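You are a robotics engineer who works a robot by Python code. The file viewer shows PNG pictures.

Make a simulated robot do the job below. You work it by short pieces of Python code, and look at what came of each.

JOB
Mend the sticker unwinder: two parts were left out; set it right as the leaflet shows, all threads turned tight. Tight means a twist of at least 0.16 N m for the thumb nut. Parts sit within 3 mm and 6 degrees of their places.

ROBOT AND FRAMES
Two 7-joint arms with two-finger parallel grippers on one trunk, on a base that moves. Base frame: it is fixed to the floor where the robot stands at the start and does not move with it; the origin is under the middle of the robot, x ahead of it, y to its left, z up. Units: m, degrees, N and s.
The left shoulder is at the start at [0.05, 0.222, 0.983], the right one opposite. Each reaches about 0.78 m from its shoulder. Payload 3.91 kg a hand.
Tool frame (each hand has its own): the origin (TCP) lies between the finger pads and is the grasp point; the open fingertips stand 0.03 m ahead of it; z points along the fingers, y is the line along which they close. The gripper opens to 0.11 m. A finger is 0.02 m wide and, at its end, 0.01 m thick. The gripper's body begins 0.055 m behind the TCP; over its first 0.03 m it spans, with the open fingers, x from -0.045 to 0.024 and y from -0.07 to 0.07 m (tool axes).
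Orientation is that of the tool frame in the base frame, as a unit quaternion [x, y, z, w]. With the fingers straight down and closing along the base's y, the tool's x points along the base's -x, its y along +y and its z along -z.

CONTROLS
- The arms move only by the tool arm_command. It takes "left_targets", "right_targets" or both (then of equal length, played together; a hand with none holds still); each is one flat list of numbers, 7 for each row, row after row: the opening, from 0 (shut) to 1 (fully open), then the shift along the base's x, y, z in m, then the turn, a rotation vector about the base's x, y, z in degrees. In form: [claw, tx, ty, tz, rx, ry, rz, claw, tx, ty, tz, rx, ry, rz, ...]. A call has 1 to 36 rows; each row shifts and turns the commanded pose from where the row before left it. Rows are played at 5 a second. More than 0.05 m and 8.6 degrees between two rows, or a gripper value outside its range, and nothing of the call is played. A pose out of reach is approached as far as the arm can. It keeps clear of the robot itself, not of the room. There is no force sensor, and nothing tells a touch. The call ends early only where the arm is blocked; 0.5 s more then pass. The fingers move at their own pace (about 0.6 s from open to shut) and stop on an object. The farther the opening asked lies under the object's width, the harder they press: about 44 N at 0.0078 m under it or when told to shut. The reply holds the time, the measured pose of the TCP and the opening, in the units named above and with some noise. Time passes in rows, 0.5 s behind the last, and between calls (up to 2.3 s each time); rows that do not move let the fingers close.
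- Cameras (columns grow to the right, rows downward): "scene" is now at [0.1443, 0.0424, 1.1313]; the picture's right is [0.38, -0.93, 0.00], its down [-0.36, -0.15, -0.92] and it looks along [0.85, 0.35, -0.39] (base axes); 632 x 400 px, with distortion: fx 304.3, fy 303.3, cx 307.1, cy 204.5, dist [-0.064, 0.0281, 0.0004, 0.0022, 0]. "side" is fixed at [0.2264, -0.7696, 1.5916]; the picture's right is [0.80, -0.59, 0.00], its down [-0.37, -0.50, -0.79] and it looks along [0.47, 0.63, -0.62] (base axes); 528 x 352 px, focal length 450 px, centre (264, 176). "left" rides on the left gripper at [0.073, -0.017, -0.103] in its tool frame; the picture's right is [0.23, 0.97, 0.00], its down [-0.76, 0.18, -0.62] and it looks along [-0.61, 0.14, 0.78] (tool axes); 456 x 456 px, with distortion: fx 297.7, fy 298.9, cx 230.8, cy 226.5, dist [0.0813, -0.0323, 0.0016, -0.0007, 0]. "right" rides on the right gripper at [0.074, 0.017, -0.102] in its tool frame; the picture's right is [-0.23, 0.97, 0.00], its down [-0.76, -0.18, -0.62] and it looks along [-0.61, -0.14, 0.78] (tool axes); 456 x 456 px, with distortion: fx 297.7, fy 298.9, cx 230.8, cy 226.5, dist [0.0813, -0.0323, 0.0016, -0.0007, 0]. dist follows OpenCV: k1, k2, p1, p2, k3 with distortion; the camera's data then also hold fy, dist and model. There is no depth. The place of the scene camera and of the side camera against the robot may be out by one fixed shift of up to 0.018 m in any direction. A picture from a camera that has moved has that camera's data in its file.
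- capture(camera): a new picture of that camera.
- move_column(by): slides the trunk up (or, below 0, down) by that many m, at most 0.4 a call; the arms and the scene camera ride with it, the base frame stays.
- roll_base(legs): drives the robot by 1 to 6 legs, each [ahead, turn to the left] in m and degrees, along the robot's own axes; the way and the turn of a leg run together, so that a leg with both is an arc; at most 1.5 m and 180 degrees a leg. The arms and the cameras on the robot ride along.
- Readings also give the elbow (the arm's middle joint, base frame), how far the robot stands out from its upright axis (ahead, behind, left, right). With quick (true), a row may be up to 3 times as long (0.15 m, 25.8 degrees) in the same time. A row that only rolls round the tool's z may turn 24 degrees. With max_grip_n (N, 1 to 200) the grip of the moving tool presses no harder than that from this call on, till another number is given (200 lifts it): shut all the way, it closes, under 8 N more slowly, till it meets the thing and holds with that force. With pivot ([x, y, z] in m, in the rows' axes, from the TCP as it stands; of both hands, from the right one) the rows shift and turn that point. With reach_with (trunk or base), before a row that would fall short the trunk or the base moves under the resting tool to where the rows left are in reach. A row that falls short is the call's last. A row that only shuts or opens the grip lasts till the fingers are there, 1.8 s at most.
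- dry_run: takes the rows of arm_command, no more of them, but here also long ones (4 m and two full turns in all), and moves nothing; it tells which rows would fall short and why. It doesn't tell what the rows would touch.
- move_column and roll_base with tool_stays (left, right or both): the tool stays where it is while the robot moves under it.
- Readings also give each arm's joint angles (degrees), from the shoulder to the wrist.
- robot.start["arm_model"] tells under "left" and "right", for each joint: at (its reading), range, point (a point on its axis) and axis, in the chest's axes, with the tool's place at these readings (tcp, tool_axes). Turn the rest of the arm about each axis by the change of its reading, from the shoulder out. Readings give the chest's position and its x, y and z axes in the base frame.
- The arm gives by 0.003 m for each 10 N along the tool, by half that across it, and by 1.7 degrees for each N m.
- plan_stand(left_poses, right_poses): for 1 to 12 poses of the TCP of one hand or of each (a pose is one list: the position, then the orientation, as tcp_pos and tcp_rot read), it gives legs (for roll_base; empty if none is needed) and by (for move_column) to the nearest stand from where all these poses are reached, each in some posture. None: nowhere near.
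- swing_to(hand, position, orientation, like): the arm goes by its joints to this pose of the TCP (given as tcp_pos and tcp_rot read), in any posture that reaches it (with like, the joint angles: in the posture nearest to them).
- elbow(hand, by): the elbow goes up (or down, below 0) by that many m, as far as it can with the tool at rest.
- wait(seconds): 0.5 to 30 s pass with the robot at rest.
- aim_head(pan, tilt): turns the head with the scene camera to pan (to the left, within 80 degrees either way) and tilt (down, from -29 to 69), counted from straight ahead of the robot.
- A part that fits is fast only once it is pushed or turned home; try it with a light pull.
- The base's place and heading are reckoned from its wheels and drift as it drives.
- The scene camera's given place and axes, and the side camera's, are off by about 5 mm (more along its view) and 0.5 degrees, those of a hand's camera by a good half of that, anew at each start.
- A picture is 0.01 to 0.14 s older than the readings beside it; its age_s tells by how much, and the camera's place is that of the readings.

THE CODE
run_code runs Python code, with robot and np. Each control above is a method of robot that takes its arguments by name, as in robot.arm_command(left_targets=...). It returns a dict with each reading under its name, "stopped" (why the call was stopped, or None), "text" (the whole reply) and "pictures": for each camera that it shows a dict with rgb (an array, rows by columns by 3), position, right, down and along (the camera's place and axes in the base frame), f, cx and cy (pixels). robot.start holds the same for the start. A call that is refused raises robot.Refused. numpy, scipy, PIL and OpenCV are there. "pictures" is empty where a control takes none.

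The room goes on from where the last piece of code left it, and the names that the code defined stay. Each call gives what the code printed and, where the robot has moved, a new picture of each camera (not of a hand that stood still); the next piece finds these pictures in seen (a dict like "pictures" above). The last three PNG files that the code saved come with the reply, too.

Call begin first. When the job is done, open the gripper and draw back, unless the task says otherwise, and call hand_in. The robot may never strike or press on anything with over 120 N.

Request:
begin()

```text
The code runs in /workdir/runs/start0.
clock: 0.0
left_tcp_pos: [0.3048, 0.3195, 1.1462]
left_tcp_rot: [-0.001, 1.0, 0.0, 0.001]
left_width: 0.1101
left_joint angles: [0.9, 137.8, 31.8, 88.8, 142.4, -112.5, 24.1]
left_elbow: [0.0659, 0.4176, 1.2128]
right_tcp_pos: [0.3405, 0.0239, 1.0896]
right_tcp_rot: [0.0, 1.0, 0.0, 0.0]
right_width: 0.1099
right_joint angles: [122.4, 5.2, -71.3, 77.3, -60.1, 115.2, -95.6]
right_elbow: [0.2981, -0.2324, 1.1481]
trunk travel left (down, up): [-0.225, 0.257]
robot x, y, heading: [0.0021, 0.0005, -0.1]
stands out: [0.385, 0.293, 0.487, 0.296]
chest position: [-0.0004, -0.0001, 0.9829]
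chest axes: [[1.0, 0.0, 0.0], [0.0, 1.0, 0.0], [0.0, 0.0, 1.0]]
head pan, tilt: [22.1, 22.8]
at 0 s; pictures: scene, right, left, side
```

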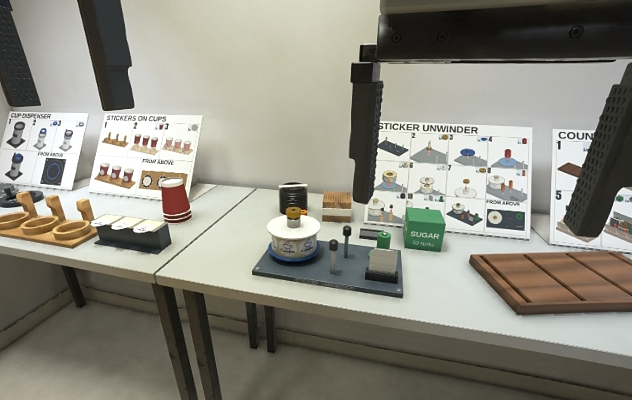

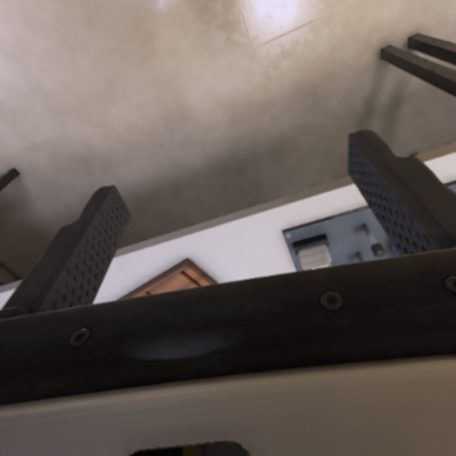

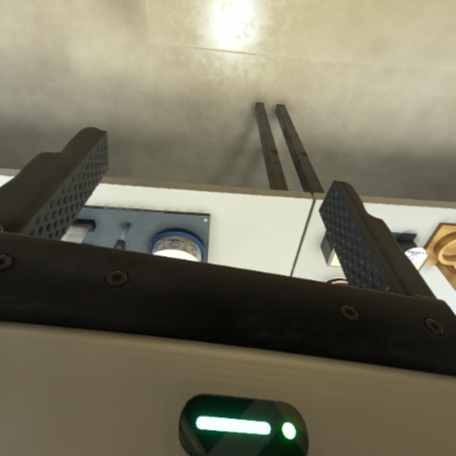

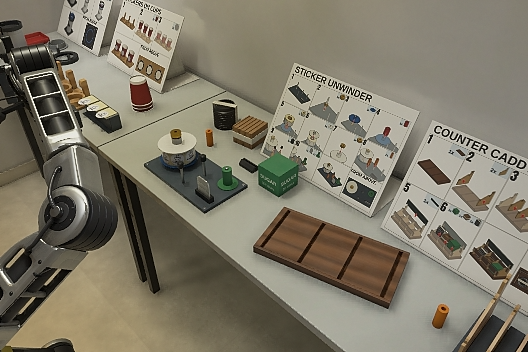

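```python
import numpy as np, cv2, json
from PIL import Image
s=robot.start
print([k for k in s.keys()])
for k,v in s.items():
    if k not in('pictures','text'): print(k, v)
for c,p in s['pictures'].items():
    print(c,{k:(v if k!='rgb' else v.shape) for k,v in p.items()})
def crop(p,x0,y0,x1,y1,sc,name):
    im=p['rgb'] if isinstance(p,dict) else p
    im=np.asarray(im,dtype=np.uint8)[y0:y1,x0:x1]
    im=cv2.resize(im,None,fx=sc,fy=sc,interpolation=cv2.INTER_CUBIC)
    Image.fromarray(im).save(name)
crop(s['pictures']['scene'],230,110,550,310,4,'a.png')
crop(s['pictures']['side'],120,50,430,230,4,'b.png')
```

```text
['stopped', 'text', 'clock', 'left_tcp_pos', 'left_tcp_rot', 'left_width', 'left_joint angles', 'left_elbow', 'right_tcp_pos', 'right_tcp_rot', 'right_width', 'right_joint angles', 'right_elbow', 'trunk travel left (down, up)', 'robot x, y, heading', 'stands out', 'chest position', 'chest axes', 'head pan, tilt', 'pictures', 'arm_model']
stopped None
clock 0.0
left_tcp_pos [0.3048, 0.3195, 1.1462]
left_tcp_rot [-0.001, 1.0, 0.0, 0.001]
left_width 0.1101
left_joint angles [0.9, 137.8, 31.8, 88.8, 142.4, -112.5, 24.1]
left_elbow [0.0659, 0.4176, 1.2128]
right_tcp_pos [0.3405, 0.0239, 1.0896]
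right_tcp_rot [0.0, 1.0, 0.0, 0.0]
right_width 0.1099
right_joint angles [122.4, 5.2, -71.3, 77.3, -60.1, 115.2, -95.6]
right_elbow [0.2981, -0.2324, 1.1481]
trunk travel left (down, up) [-0.225, 0.257]
robot x, y, heading [0.0021, 0.0005, -0.1]
stands out [0.385, 0.293, 0.487, 0.296]
chest position [-0.0004, -0.0001, 0.9829]
chest axes [[1.0, 0.0, 0.0], [0.0, 1.0, 0.0], [0.0, 0.0, 1.0]]
head pan, tilt [22.1, 22.8]
arm_model {'left': {'at': [0.86, 137.77, 31.82, 88.75, 142.43, -112.47, 24.07], 'range': [[-66.0, 170.0], [-23.0, 147.0], [-147.0, 147.0], [2.0, 144.0], [-164.0, 164.0], [-115.0, 115.0], [-172.0, 172.0]], 'point': [[0.05, 0.1578, 0.0], [0.05, 0.2222, 0.0], [0.049, 0.2822, 0.0661], [0.0636, 0.4144, 0.2277], [0.1408, 0.3934, 0.2776], [0.306, 0.3199, 0.3526], [0.3061, 0.3198, 0.2976]], 'axis': [[0.0, -1.0, 0.0], [0.9999, 0.0, 0.015], [0.0111, -0.672, -0.7404], [0.5357, 0.6292, -0.5631], [-0.8439, 0.3756, -0.383], [-0.4066, -0.9136, -0.0001], [-0.0009, 0.0003, 1.0]], 'slides': [False, False, False, False, False, False, False], 'tcp': [0.3062, 0.3198, 0.1626], 'tool_axes': [[-1.0, -0.0014, -0.0009], [-0.0014, 1.0, -0.0003], [0.0009, -0.0003, -1.0]]}, 'right': {'at': [122.41, 5.15, -71.34, 77.26, -60.07, 115.16, -95.6], 'range': [[-66.0, 170.0], [-23.0, 147.0], [-147.0, 147.0], [2.0, 144.0], [-164.0, 164.0], [-115.0, 115.0], [-172.0, 172.0]], 'point': [[0.05, -0.1578, 0.0], [0.05, -0.2222, 0.0], [0.1251, -0.2303, 0.0477], [0.2982, -0.2301, 0.1652], [0.3232, -0.153, 0.2134], [0.3405, 0.0233, 0.2968], [0.3405, 0.0234, 0.2418]], 'axis': [[0.0, -1.0, 0.0], [0.5359, 0.0, -0.8443], [0.8409, -0.0898, 0.5338], [-0.532, -0.3186, 0.7845], [0.0883, 0.9006, 0.4257], [-0.9952, 0.0974, 0.0005], [-0.0005, 0.0006, -1.0]], 'slides': [False, False, False, False, False, False, False],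 'tcp': [0.3404, 0.0234, 0.1068], 'tool_axes': [[-1.0, -0.0002, 0.0005], [-0.0002, 1.0, 0.0006], [-0.0005, 0.0006, -1.0]]}}
scene {'position': array([0.1443, 0.0424, 1.1313]), 'right': array([ 0.3764, -0.9264,  0.    ]), 'down': array([-0.3591, -0.1459, -0.9218]), 'along': array([ 0.854 ,  0.347 , -0.3876]), 'f': 304.3, 'cx': 307.1, 'cy': 204.5, 'fy': 303.3, 'dist': array([-0.064 ,  0.0281,  0.0004,  0.0022,  0.    ]), 'model': 'radial', 'age_s': 0.038, 'rgb': (400, 632, 3)}
right {'position': array([0.2679, 0.0421, 1.1931]), 'right': array([0.2279, 0.9737, 0.002 ]), 'down': array([ 0.7616, -0.1796,  0.6226]), 'along': array([ 0.6066, -0.1403, -0.7825]), 'f': 297.7, 'cx': 230.8, 'cy': 226.5, 'fy': 298.9, 'dist': array([ 0.0813, -0.0323,  0.0016, -0.0007,  0.    ]), 'model': 'radial', 'age_s': 0.037, 'rgb': (456, 456, 3)}
left {'position': array([0.2332, 0.3036, 1.2485]), 'right': array([-2.289e-01,  9.734e-01, -2.000e-04]), 'down': array([0.7607, 0.179 , 0.6239]), 'along': array([ 0.6073,  0.1427, -0.7815]), 'f': 297.7, 'cx': 230.8, 'cy': 226.5, 'fy': 298.9, 'dist': array([ 0.0813, -0.0323,  0.0016, -0.0007,  0.    ]), 'model': 'radial', 'age_s': 0.025, 'rgb': (456, 456, 3)}
side {'position': array([ 0.2264, -0.7696,  1.5916]), 'right': array([ 0.8049, -0.5934,  0.    ]), 'down': array([-0.3652, -0.4954, -0.7882]), 'along': array([ 0.4677,  0.6344, -0.6155]), 'f': 449.6, 'cx': 264.0, 'cy': 176.0, 'age_s': 0.13, 'rgb': (352, 528, 3)}
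at 0 s; pictures: a.png, b.png
```

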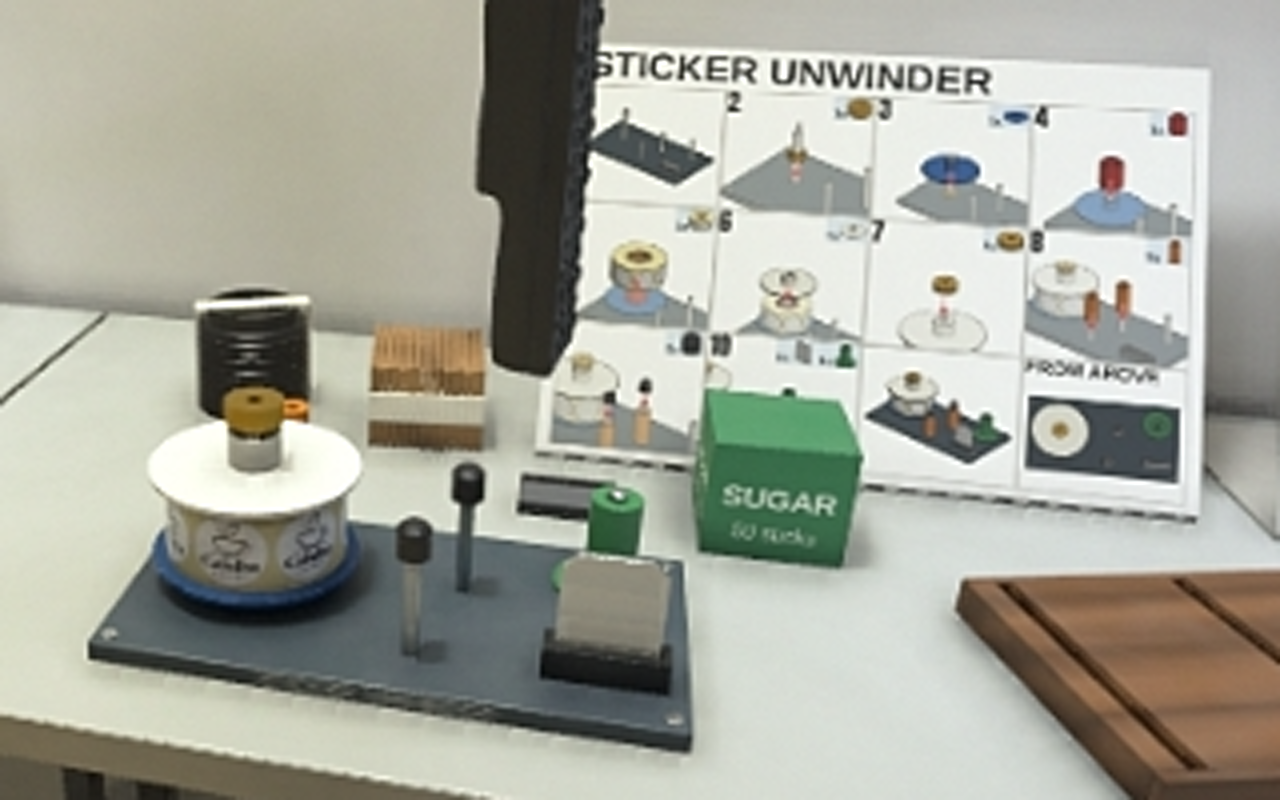

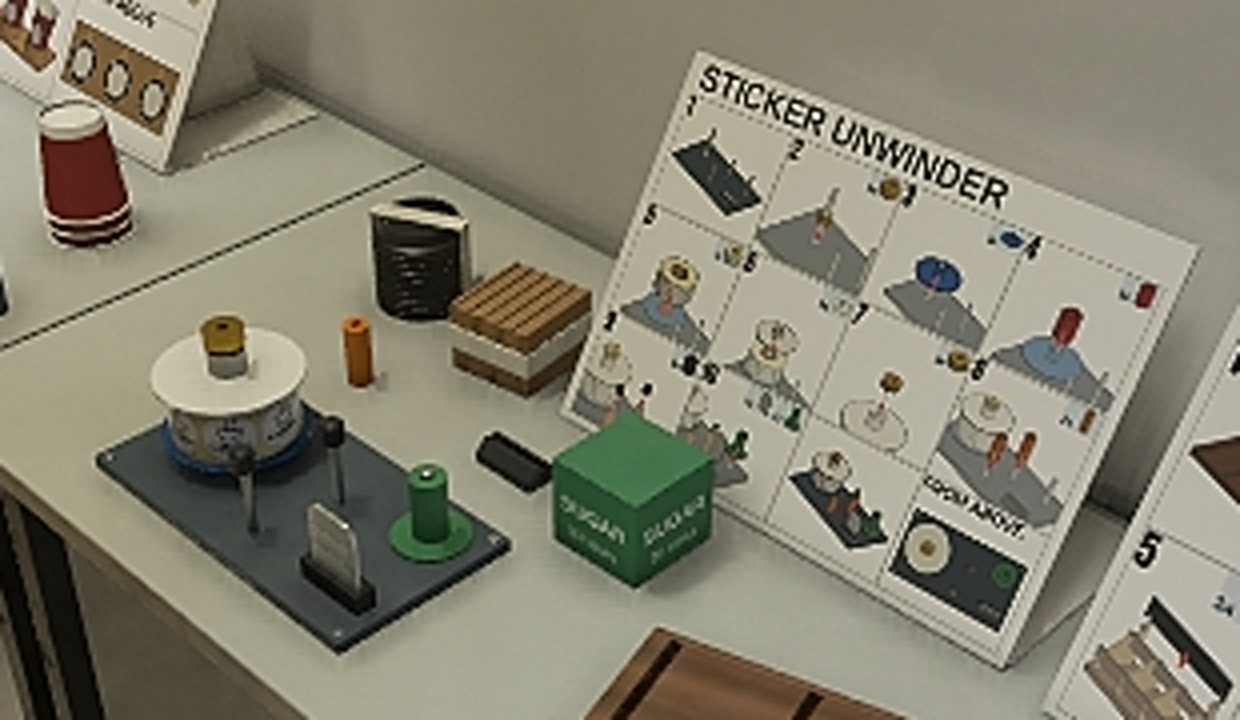

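```python
from scipy.spatial.transform import Rotation as R
def K(p): return np.array([[p['f'],0,p['cx']],[0,p.get('fy',p['f']),p['cy']],[0,0,1.]])
def D(p): return np.array(p.get('dist',np.zeros(5)),float)
def Rm(p): return np.array([p['right'],p['down'],p['along']],float)
def ray(p,u,v):
    n=cv2.undistortPoints(np.array([[[u,v]]],float),K(p),D(p))[0,0]
    d=Rm(p).T@np.array([n[0],n[1],1]); return np.array(p['position'],float),d/np.linalg.norm(d)
def proj(p,X):
    X=np.atleast_2d(np.array(X,float)); Xc=(X-p['position'])@Rm(p).T
    uv,_=cv2.projectPoints(Xc,np.zeros(3),np.zeros(3),K(p),D(p)); return uv[:,0,:]
def onz(p,u,v,z):
    o,d=ray(p,u,v); return o+d*(z-o[2])/d[2]
def tri(obs):
    A=np.zeros((3,3));b=np.zeros(3);rs=[]
    for p,u,v in obs:
        o,d=ray(p,u,v);M=np.eye(3)-np.outer(d,d);A+=M;b+=M@o;rs.append((o,M))
    X=np.linalg.solve(A,b)
    return X.round(4),[round(float(np.linalg.norm(M@(X-o))),4) for o,M in rs]
sc=s['pictures']['scene'];sd=s['pictures']['side']
def a(u,v): return (sc,230+(u+.5)/4-.5,110+(v+.5)/4-.5)
def b(u,v): return (sd,120+(u+.5)/4-.5,50+(v+.5)/4-.5)
for n,x,y in [('nut',a(254,397),b(222,325)),('cap1',a(414,522),b(241,450)),('cap2',a(467,468),b(332,422)),('spool',a(617,493),b(428,472)),('plateNL',a(90,645),b(97,460)),('plateNR',a(691,738),b(340,645)),('plateFR',a(684,561),b(510,542)),('roller top',a(295,402),b(356,322)),('leaf TR',a(1210,69),b(1197,246)),('leaf BR',a(1197,517),b(1002,665)),('leaf BL',a(536,452),b(560,412))]:
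    print(n,*tri([x,y]))
crop(sd,400,260,528,352,8,'a.png')
```

```text
nut [0.6856 0.2962 0.8738] [0.0038, 0.0038]
cap1 [0.6406 0.1908 0.8422] [0.0026, 0.0026]
cap2 [0.71   0.1836 0.8407] [0.0031, 0.0031]
spool [0.7428 0.1088 0.8252] [0.0039, 0.0039]
plateNL [0.5891 0.3474 0.7626] [0.0027, 0.0027]
plateNR [0.6301 0.0504 0.7641] [0.0041, 0.0041]
plateFR [0.7852 0.0711 0.7665] [0.0033, 0.0033]
roller top [0.8133 0.3263 0.8136] [0.0038, 0.0038]
leaf TR [ 1.1251 -0.2065  1.0208] [0.0055, 0.0055]
leaf BR [ 0.9781 -0.2288  0.76  ] [0.006, 0.006]
leaf BL [0.9141 0.1865 0.7594] [0.0059, 0.0059]
at 0 s; pictures: a.png
```

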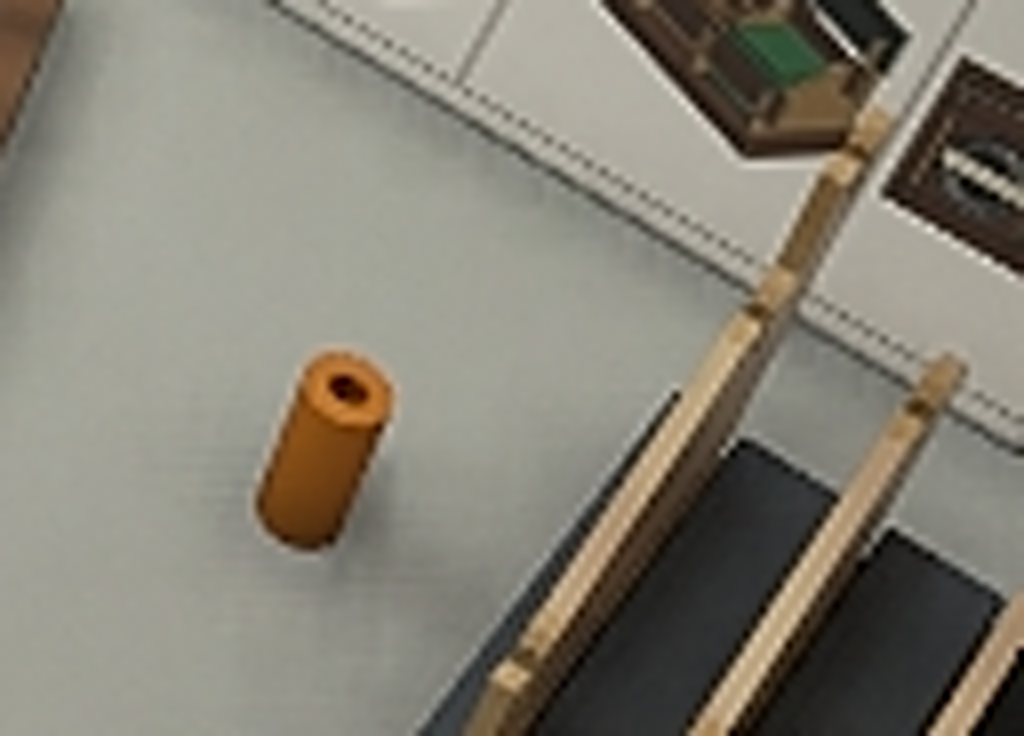

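```python
print('edge', onz(sc,156,277,0.755), onz(sc,630,356,0.755), onz(sd,100,150,0.755), onz(sd,330,350,.755))
print('roller2', onz(sd,400+303/8,260+520/8,0.755), onz(sd,400+347/8,260+388/8,0.805))
print('roller1', onz(sd,120+360/4,50+378/4,0.755))
print('black', onz(sd,120+515/4,50+465/4,0.765))
r=robot.aim_head(pan=-25,tilt=25)
print(r['text']); print(r['pictures'].keys())
```

```text
edge [0.49811439 0.52260766 0.755     ] [ 0.61607688 -0.27960336  0.755     ] [0.51296432 0.52144589 0.755     ] [ 0.63038604 -0.44645761  0.755     ]
roller2 [ 0.85424723 -0.53988032  0.755     ] [ 0.85843628 -0.53610667  0.805     ]
roller1 [0.81861837 0.33592847 0.755     ]
black [0.84567718 0.149361   0.765     ]
clock: 1.6
left_tcp_pos: [0.3048, 0.3195, 1.1462]
left_tcp_rot: [-0.001, 1.0, 0.0, 0.001]
left_width: 0.1101
left_joint angles: [0.9, 137.8, 31.8, 88.8, 142.4, -112.5, 24.1]
left_elbow: [0.0659, 0.4176, 1.2128]
right_tcp_pos: [0.3405, 0.024, 1.0896]
right_tcp_rot: [0.0, 1.0, 0.0, 0.0]
right_width: 0.1099
right_joint angles: [122.4, 5.2, -71.3, 77.3, -60.1, 115.2, -95.6]
right_elbow: [0.2981, -0.2324, 1.1481]
trunk travel left (down, up): [-0.225, 0.257]
robot x, y, heading: [0.0021, 0.0005, -0.1]
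stands out: [0.385, 0.293, 0.487, 0.296]
chest position: [-0.0004, -0.0001, 0.9829]
chest axes: [[1.0, 0.0, 0.0], [0.0, 1.0, 0.0], [0.0, 0.0, 1.0]]
head pan, tilt: [-25.0, 25.0]
dict_keys([])
at 2 s; pictures: scene, side
```

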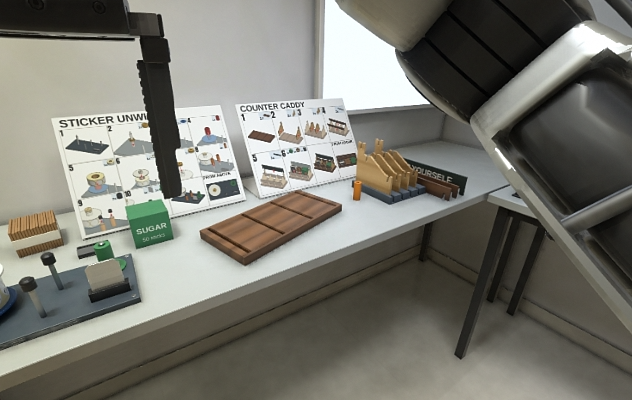

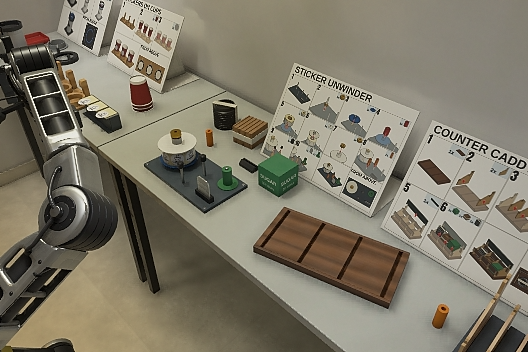

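```python
r=robot.aim_head(pan=0,tilt=65)
r=robot.capture(camera='scene'); p=r['pictures']['scene']; print({k:v for k,v in p.items() if k!='rgb'})
```

```text
{'position': array([ 0.1261, -0.0111,  1.0771]), 'right': array([-0.1283, -0.9917,  0.    ]), 'down': array([-0.7945,  0.1028, -0.5985]), 'along': array([ 0.5935, -0.0768, -0.8011]), 'f': 304.3, 'cx': 307.1, 'cy': 204.5, 'fy': 303.3, 'dist': array([-0.064 ,  0.0281,  0.0004,  0.0022,  0.    ]), 'model': 'radial', 'age_s': 0.03}
at 3 s; pictures: scene, side
```

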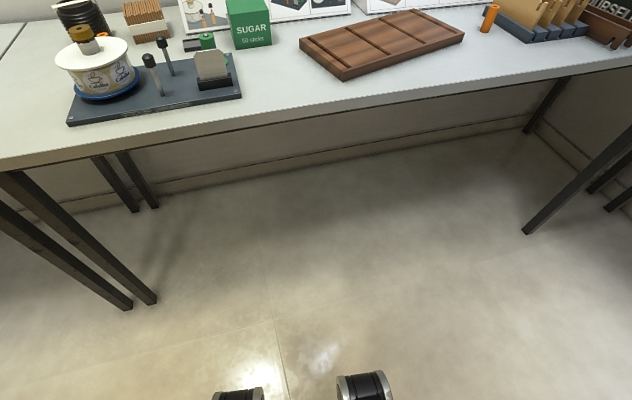

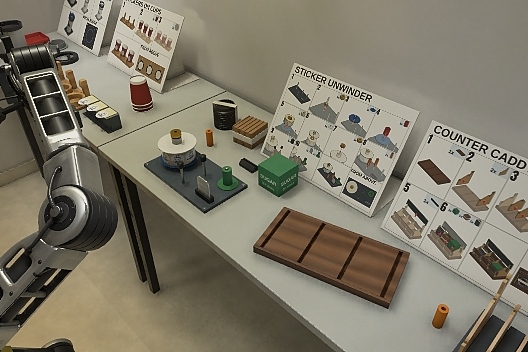

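```python
p=seen['scene']; print({k:v for k,v in p.items() if k!='rgb'}); print(onz(p,152,302,0),onz(p,362,375,0.08))
r=robot.roll_base(legs=[[0,7.5],[0.23,0]])
print(r['text'])
r=robot.aim_head(pan=0,tilt=28)
r=robot.wait(seconds=1)
```

```text
{'position': array([ 0.1261, -0.0111,  1.0771]), 'right': array([-0.1283, -0.9917,  0.    ]), 'down': array([-0.7945,  0.1028, -0.5985]), 'along': array([ 0.5935, -0.0768, -0.8011]), 'f': 304.3, 'cx': 307.1, 'cy': 204.5, 'fy': 303.3, 'dist': array([-0.064 ,  0.0281,  0.0004,  0.0022,  0.    ]), 'model': 'radial', 'age_s': 0.03}
[0.55722779 0.50148135 0.        ] [ 0.22657349 -0.18492816  0.08      ]
clock: 5.5
left_tcp_pos: [0.4895, 0.3878, 1.1456]
left_tcp_rot: [-0.068, 0.998, 0.0, 0.0]
left_width: 0.1101
left_joint angles: [0.9, 137.8, 31.8, 88.8, 142.4, -112.5, 24.1]
left_elbow: [0.2364, 0.4493, 1.2115]
right_tcp_pos: [0.5621, 0.0976, 1.0902]
right_tcp_rot: [-0.067, 0.998, 0.0, 0.0]
right_width: 0.1099
right_joint angles: [122.4, 5.1, -71.3, 77.3, -60.1, 115.2, -95.5]
right_elbow: [0.5574, -0.1578, 1.1469]
trunk travel left (down, up): [-0.225, 0.257]
robot x, y, heading: [0.2294, 0.0291, 7.8]
stands out: [0.385, 0.293, 0.487, 0.296]
chest position: [0.2281, 0.0298, 0.9833]
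chest axes: [[0.991, 0.134, -0.0001], [-0.134, 0.991, 0.0], [0.0001, 0.0, 1.0]]
head pan, tilt: [-7.4, 53.2]
at 8 s; pictures: scene, right, left, side
```

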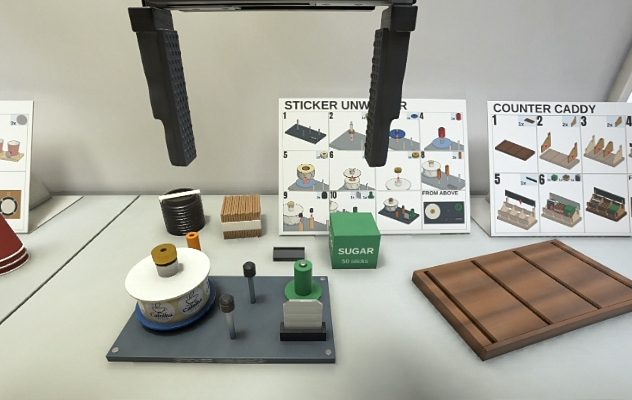

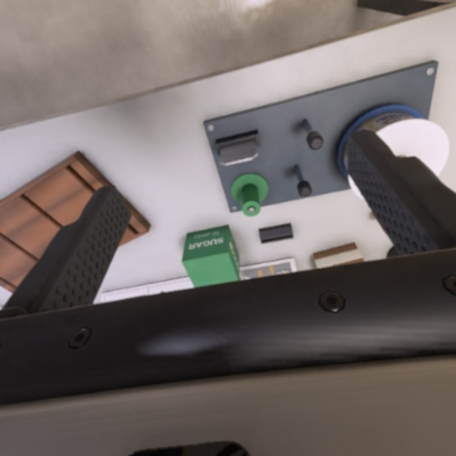

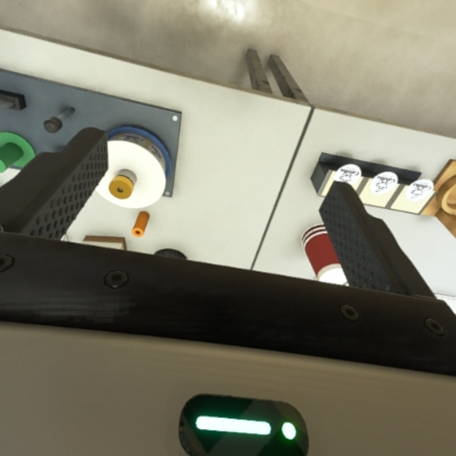

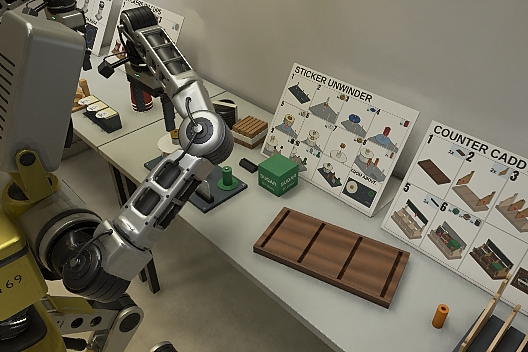

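```python
HD=7.7
U=np.array([np.cos(np.radians(HD)),np.sin(np.radians(HD)),0]);V=np.array([-U[1],U[0],0]);Z=np.array([0,0,1.])
def W(u,v,z): return u*U+v*V+z*Z
def uvz(X): X=np.array(X); return np.array([X@U,X@V,X[2]]).round(4)
R0=R.from_quat([0,1,0,0])
def ori(yaw=0,tilt=0):
    # yaw from table normal; tilt>0: fingers lean forward (away from camera side)
    return R.from_euler('z',HD+yaw,degrees=True)*R.from_euler('y',-tilt,degrees=True)*R0
last=robot.wait(seconds=0.5)
cmd={h:[np.array(last[h+'_tcp_pos']),R.from_quat(last[h+'_tcp_rot']),1.0] for h in('left','right')}
def sync(h=None):
    for k in ([h] if h else ['left','right']):
        cmd[k][0]=np.array(last[k+'_tcp_pos']);cmd[k][1]=R.from_quat(last[k+'_tcp_rot'])
def rows_to(h,pos=None,rot=None,claw=None,step=0.03,ang=7,start=None,n=None):
    p0,r0,c0=start or cmd[h]
    pos=p0 if pos is None else np.array(pos,float); rot=r0 if rot is None else rot; claw=c0 if claw is None else claw
    dp=pos-p0; dr=(rot*r0.inv()).as_rotvec(degrees=True)
    n=n or max(1,int(np.ceil(max(np.linalg.norm(dp)/step,np.linalg.norm(dr)/ang)-1e-6)))
    return [[claw,*(dp/n),*(dr/n)] for i in range(n)],[pos,rot,claw]
def rep(h):
    p=np.array(last[h+'_tcp_pos']);q=R.from_quat(last[h+'_tcp_rot'])
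    print(h,'t',last['clock'],'uvz',uvz(p),'err mm',(uvz((p-cmd[h][0])*1000)).round(1),'rot err',(q*cmd[h][1].inv()).as_rotvec(degrees=True).round(2),'w',last[h+'_width'],'stop',last['stopped'],'J',last[h+'_joint angles'])
def play(h,rows,**kw):
    global last
    for i in range(0,len(rows),36):
        last=robot.arm_command(**{h+'_targets':[float(x) for r_ in rows[i:i+36] for x in r_]},**kw)
        if last['stopped']: print('STOPPED',last['text']); return False
    return True
def mv(h,pos=None,rot=None,claw=None,step=0.03,ang=7,n=None,quiet=False,**kw):
    rows,new=rows_to(h,pos,rot,claw,step,ang,n=n)
    ok=play(h,rows,**kw); cmd[h]=new
    if not quiet or not ok: rep(h)
    if not ok: sync(h); raise RuntimeError('stopped')
    return last
def dry(h,*poses):
    st=cmd[h];rows=[]
    for pos,rot in poses:
        rr,st=rows_to(h,pos,rot,start=st,step=0.1,ang=20);rows+=rr
    r=robot.dry_run(**{h+'_targets':[float(x) for r_ in rows for x in r_]}); print(r['text'])
def cap(c): return robot.capture(camera=c)['pictures'][c]
dry('right',(W(0.70,-0.14,1.09),ori(0,20)),(W(0.90,-0.14,1.02),ori(0,43)))
```

```text
every row is in reach
at 8 s; pictures: scene, side
```

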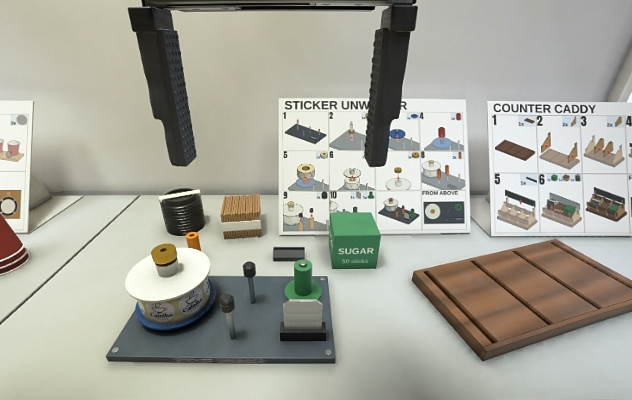

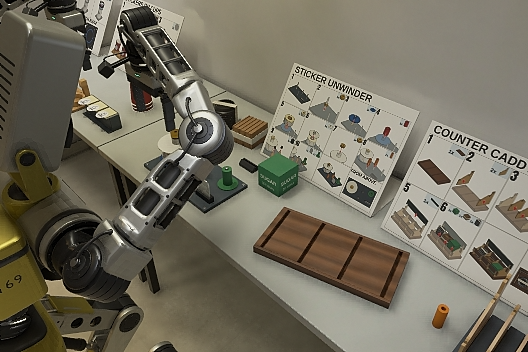

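```python
mv('right',W(0.70,-0.14,1.09),ori(0,20))
mv('right',W(0.88,-0.14,1.02),ori(0,43))
p=cap('right')
def up(p,name,sc=2.5,rot=True,box=(0,0,456,300)):
    x0,y0,x1,y1=box
    im=np.asarray(p['rgb'],dtype=np.uint8)[y0:y1,x0:x1]
    im=cv2.resize(im,None,fx=sc,fy=sc,interpolation=cv2.INTER_CUBIC)
    if rot: im=im[::-1,::-1]
    Image.fromarray(np.ascontiguousarray(im)).save(name)
up(p,'a.png',3)
```

```text
right t 10.5 uvz [ 0.6994 -0.1407  1.0884] err mm [-0.6 -0.7 -1.6] rot err [-0.03  0.03 -0.26] w 0.1099 stop None J [132.2, 30.7, -95.0, 84.1, -71.6, 98.5, -125.9]
right t 12.4 uvz [ 0.8786 -0.1417  1.0211] err mm [-1.4 -1.7  1.1] rot err [-0.24  0.04  0.1 ] w 0.1099 stop None J [117.2, 23.3, -101.8, 67.7, -97.3, 68.0, -132.9]
at 12 s; pictures: scene, right, side, a.png
```

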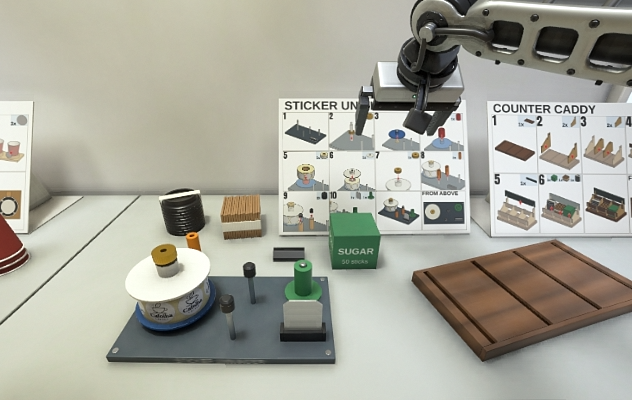

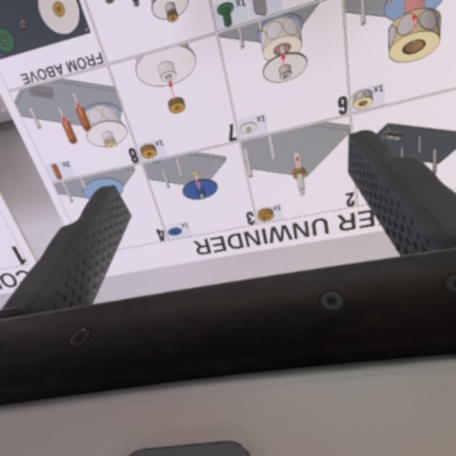

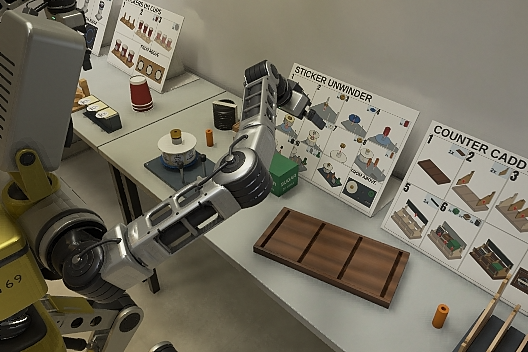

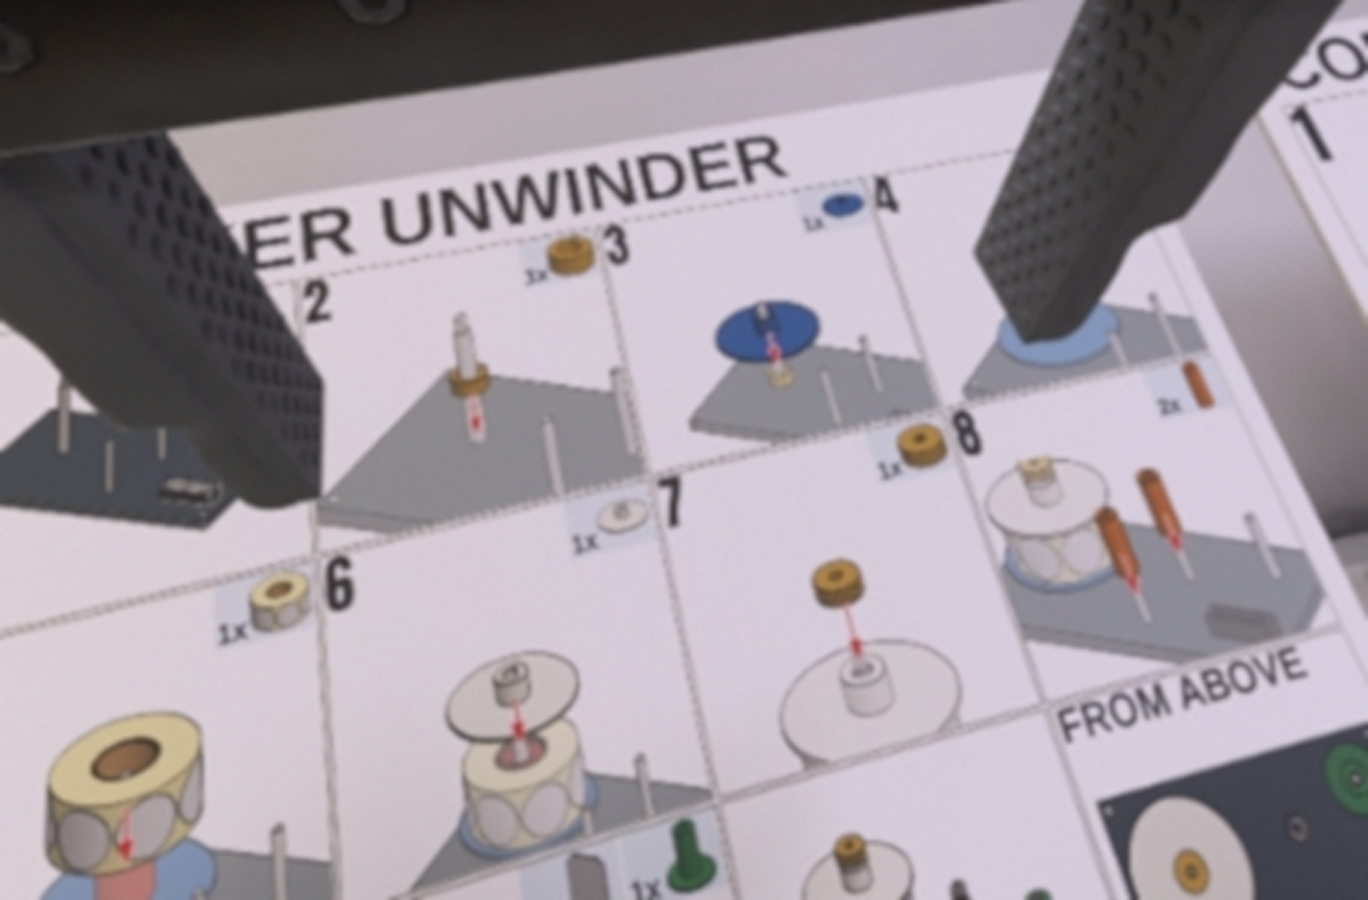

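```python
mv('right',W(0.88,-0.15,0.97),ori(0,30))
p=cap('right');up(p,'a.png',3)
mv('right',W(0.90,-0.02,0.96),ori(0,28))
p=cap('right');up(p,'b.png',3)
```

```text
right t 13.8 uvz [ 0.8781 -0.1527  0.9717] err mm [-1.9 -2.7  1.7] rot err [-0.08  0.03  0.11] w 0.1099 stop None J [112.2, 20.5, -100.9, 58.4, -89.2, 74.6, -141.7]
right t 15.7 uvz [ 0.9007 -0.0213  0.9602] err mm [ 0.7 -1.3  0.2] rot err [-0.19  0.03  0.17] w 0.1099 stop None J [105.4, -18.7, -104.3, 3.1, -80.5, 77.7, -158.0]
at 16 s; pictures: scene, right, side, a.png, b.png
```

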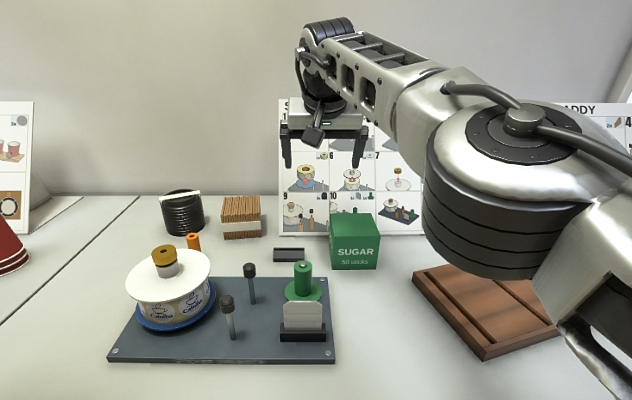

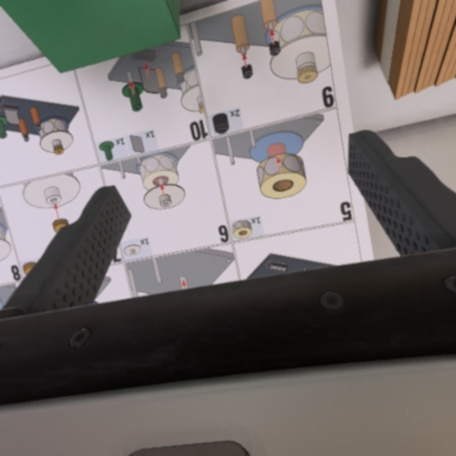

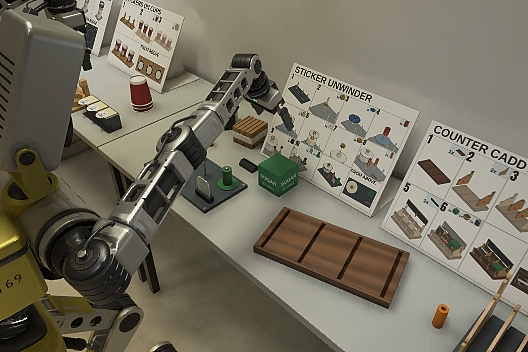

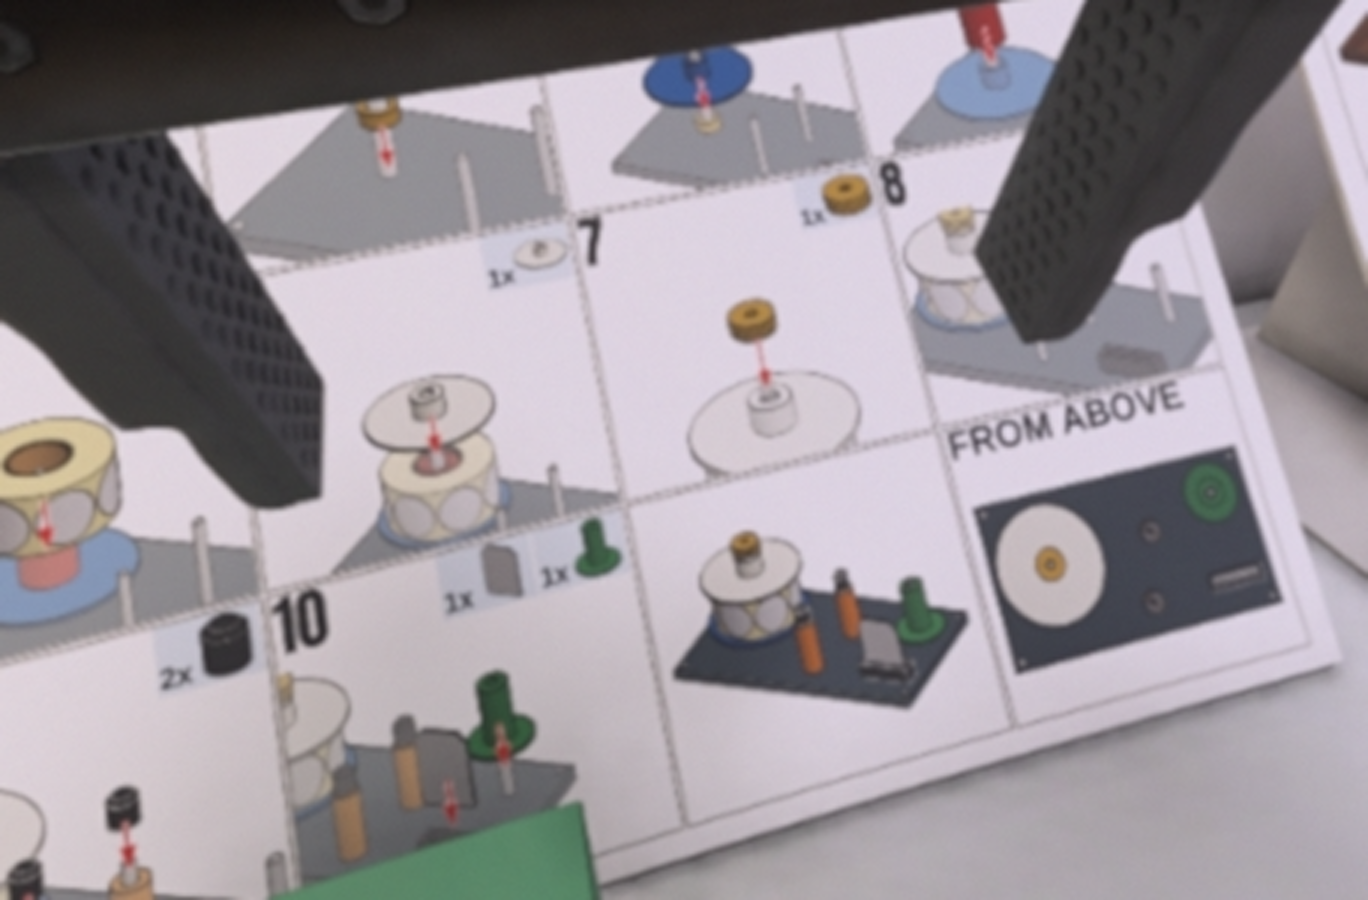

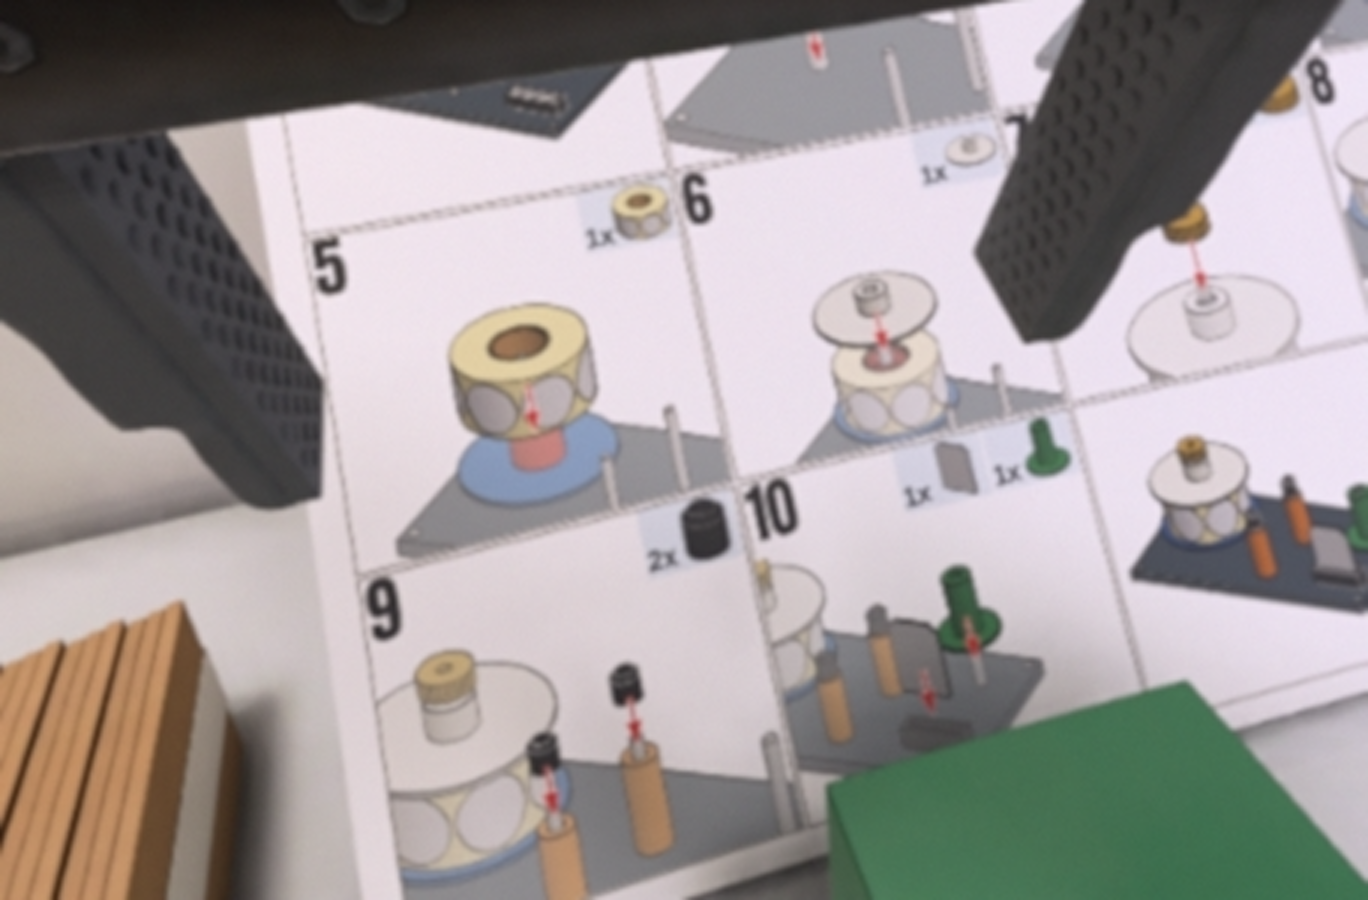

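```python
dry('right',(W(0.78,-0.15,1.02),ori(0,28)),(W(0.72,-0.45,1.0),ori(-20,28)),(W(0.73,-0.615,0.92),ori(-25,28)))
mv('right',W(0.78,-0.15,1.02),ori(0,28))
mv('right',W(0.72,-0.45,1.0),ori(-20,28))
robot.aim_head(pan=-40,tilt=28)
mv('right',W(0.71,-0.60,0.95),ori(-25,25))
pa=cap('right');up(pa,'a.png',3)
```

```text
every row is in reach
right t 18.0 uvz [ 0.7771 -0.1528  1.0212] err mm [-2.9 -2.8  1.2] rot err [ 0.04 -0.07  0.23] w 0.1099 stop None J [122.7, 32.1, -98.8, 84.1, -85.5, 84.0, -128.7]
right t 21.0 uvz [ 0.7175 -0.4527  1.0014] err mm [-2.5 -2.7  1.4] rot err [ 0.06 -0.16  0.14] w 0.1099 stop None J [127.8, 69.8, -103.0, 89.0, -94.8, 90.4, -143.5]
right t 24.2 uvz [ 0.7098 -0.6024  0.9505] err mm [-0.2 -2.4  0.5] rot err [ 0.02 -0.12  0.11] w 0.1099 stop None J [122.7, 73.5, -106.3, 65.0, -94.7, 83.4, -165.3]
at 24 s; pictures: scene, right, side, a.png
```

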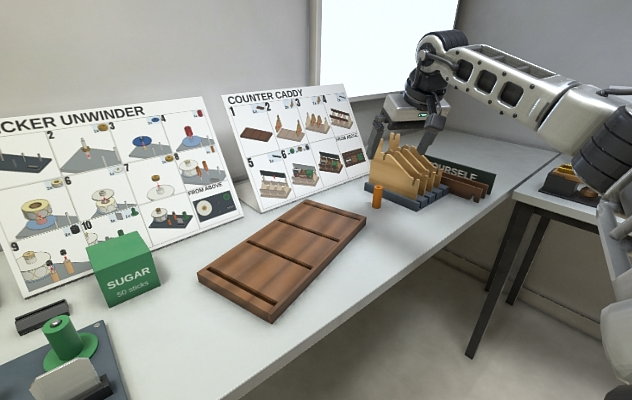

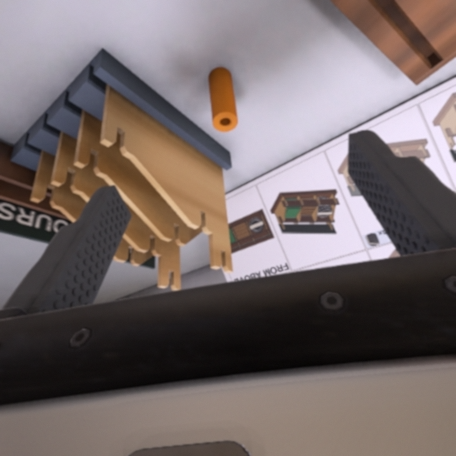

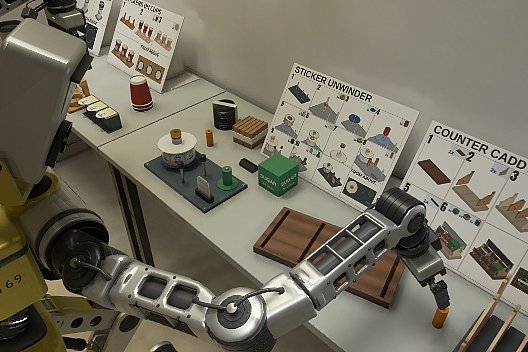

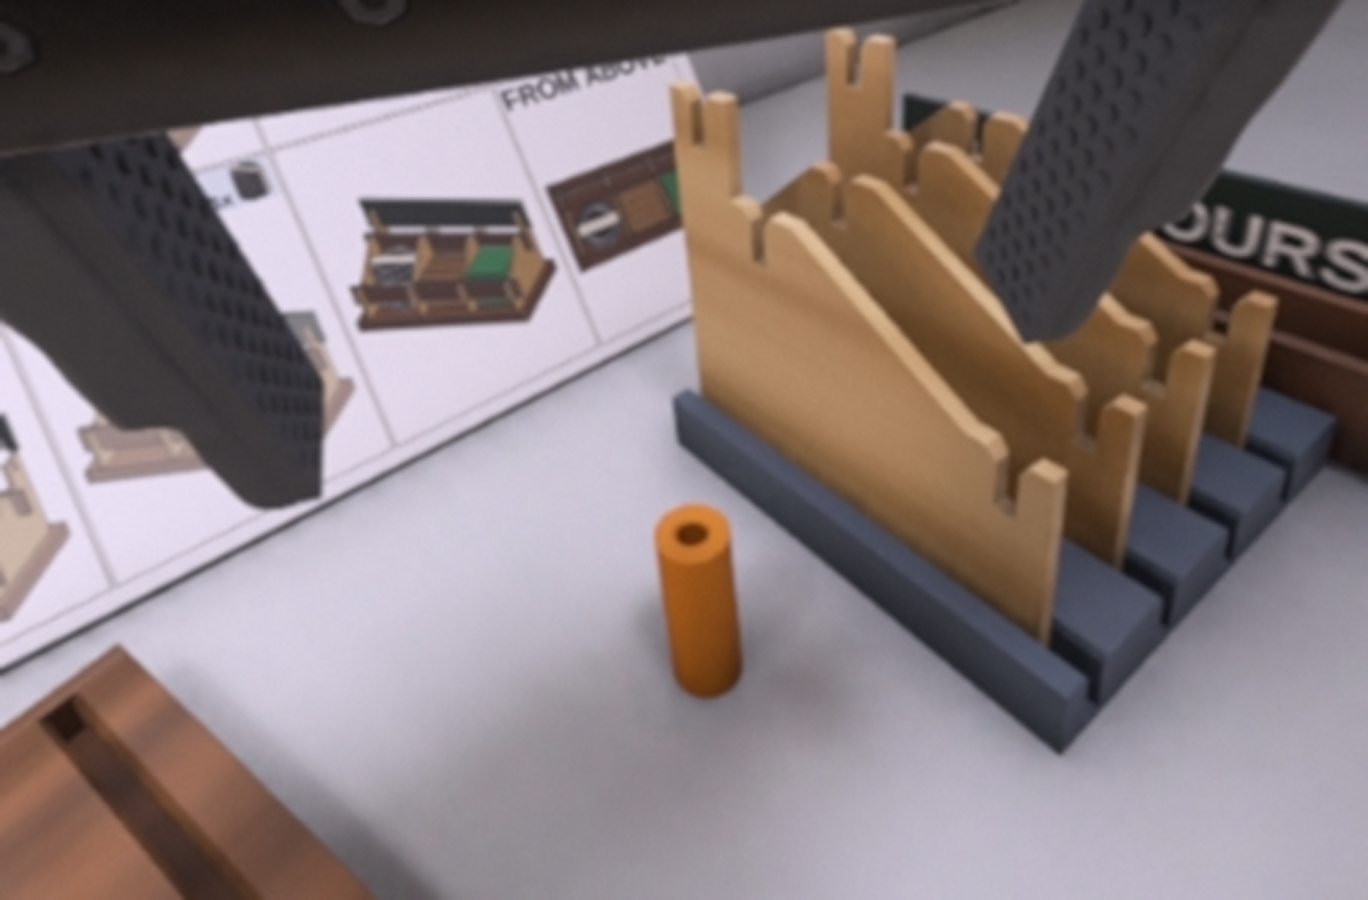

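```python
def un(u,v,sc=3,box=(0,0,456,300)):
    x0,y0,x1,y1=box
    return x1-(u+.5)/sc-.5, y1-(v+.5)/sc-.5
print(un(690,533))
for n,(u,v),z in [('top',(690,533),0.81),('rackN',(1060,750),0.755),('rackF',(679,442),0.755),('board',(120,645),0.775)]:
    print(n,uvz(onz(pa,*un(u,v),z)))
mv('right',W(0.745,-0.55,0.92),ori(-25,25),claw=0.6)
robot.wait(seconds=0.5)
pb=cap('right');up(pb,'a.png',3)
```

```text
(225.33333333333334, 121.66666666666666)
top [ 0.7843 -0.6445  0.81  ]
rackN [ 0.6989 -0.7033  0.755 ]
rackF [ 0.8721 -0.7004  0.755 ]
board [ 0.9021 -0.4988  0.775 ]
right t 26.0 uvz [ 0.745  -0.5542  0.9209] err mm [-0.  -4.2  0.9] rot err [ 0.06 -0.02 -0.01] w 0.0661 stop None J [117.3, 69.8, -106.8, 69.9, -94.6, 78.6, -155.7]
at 27 s; pictures: scene, right, side, a.png
```

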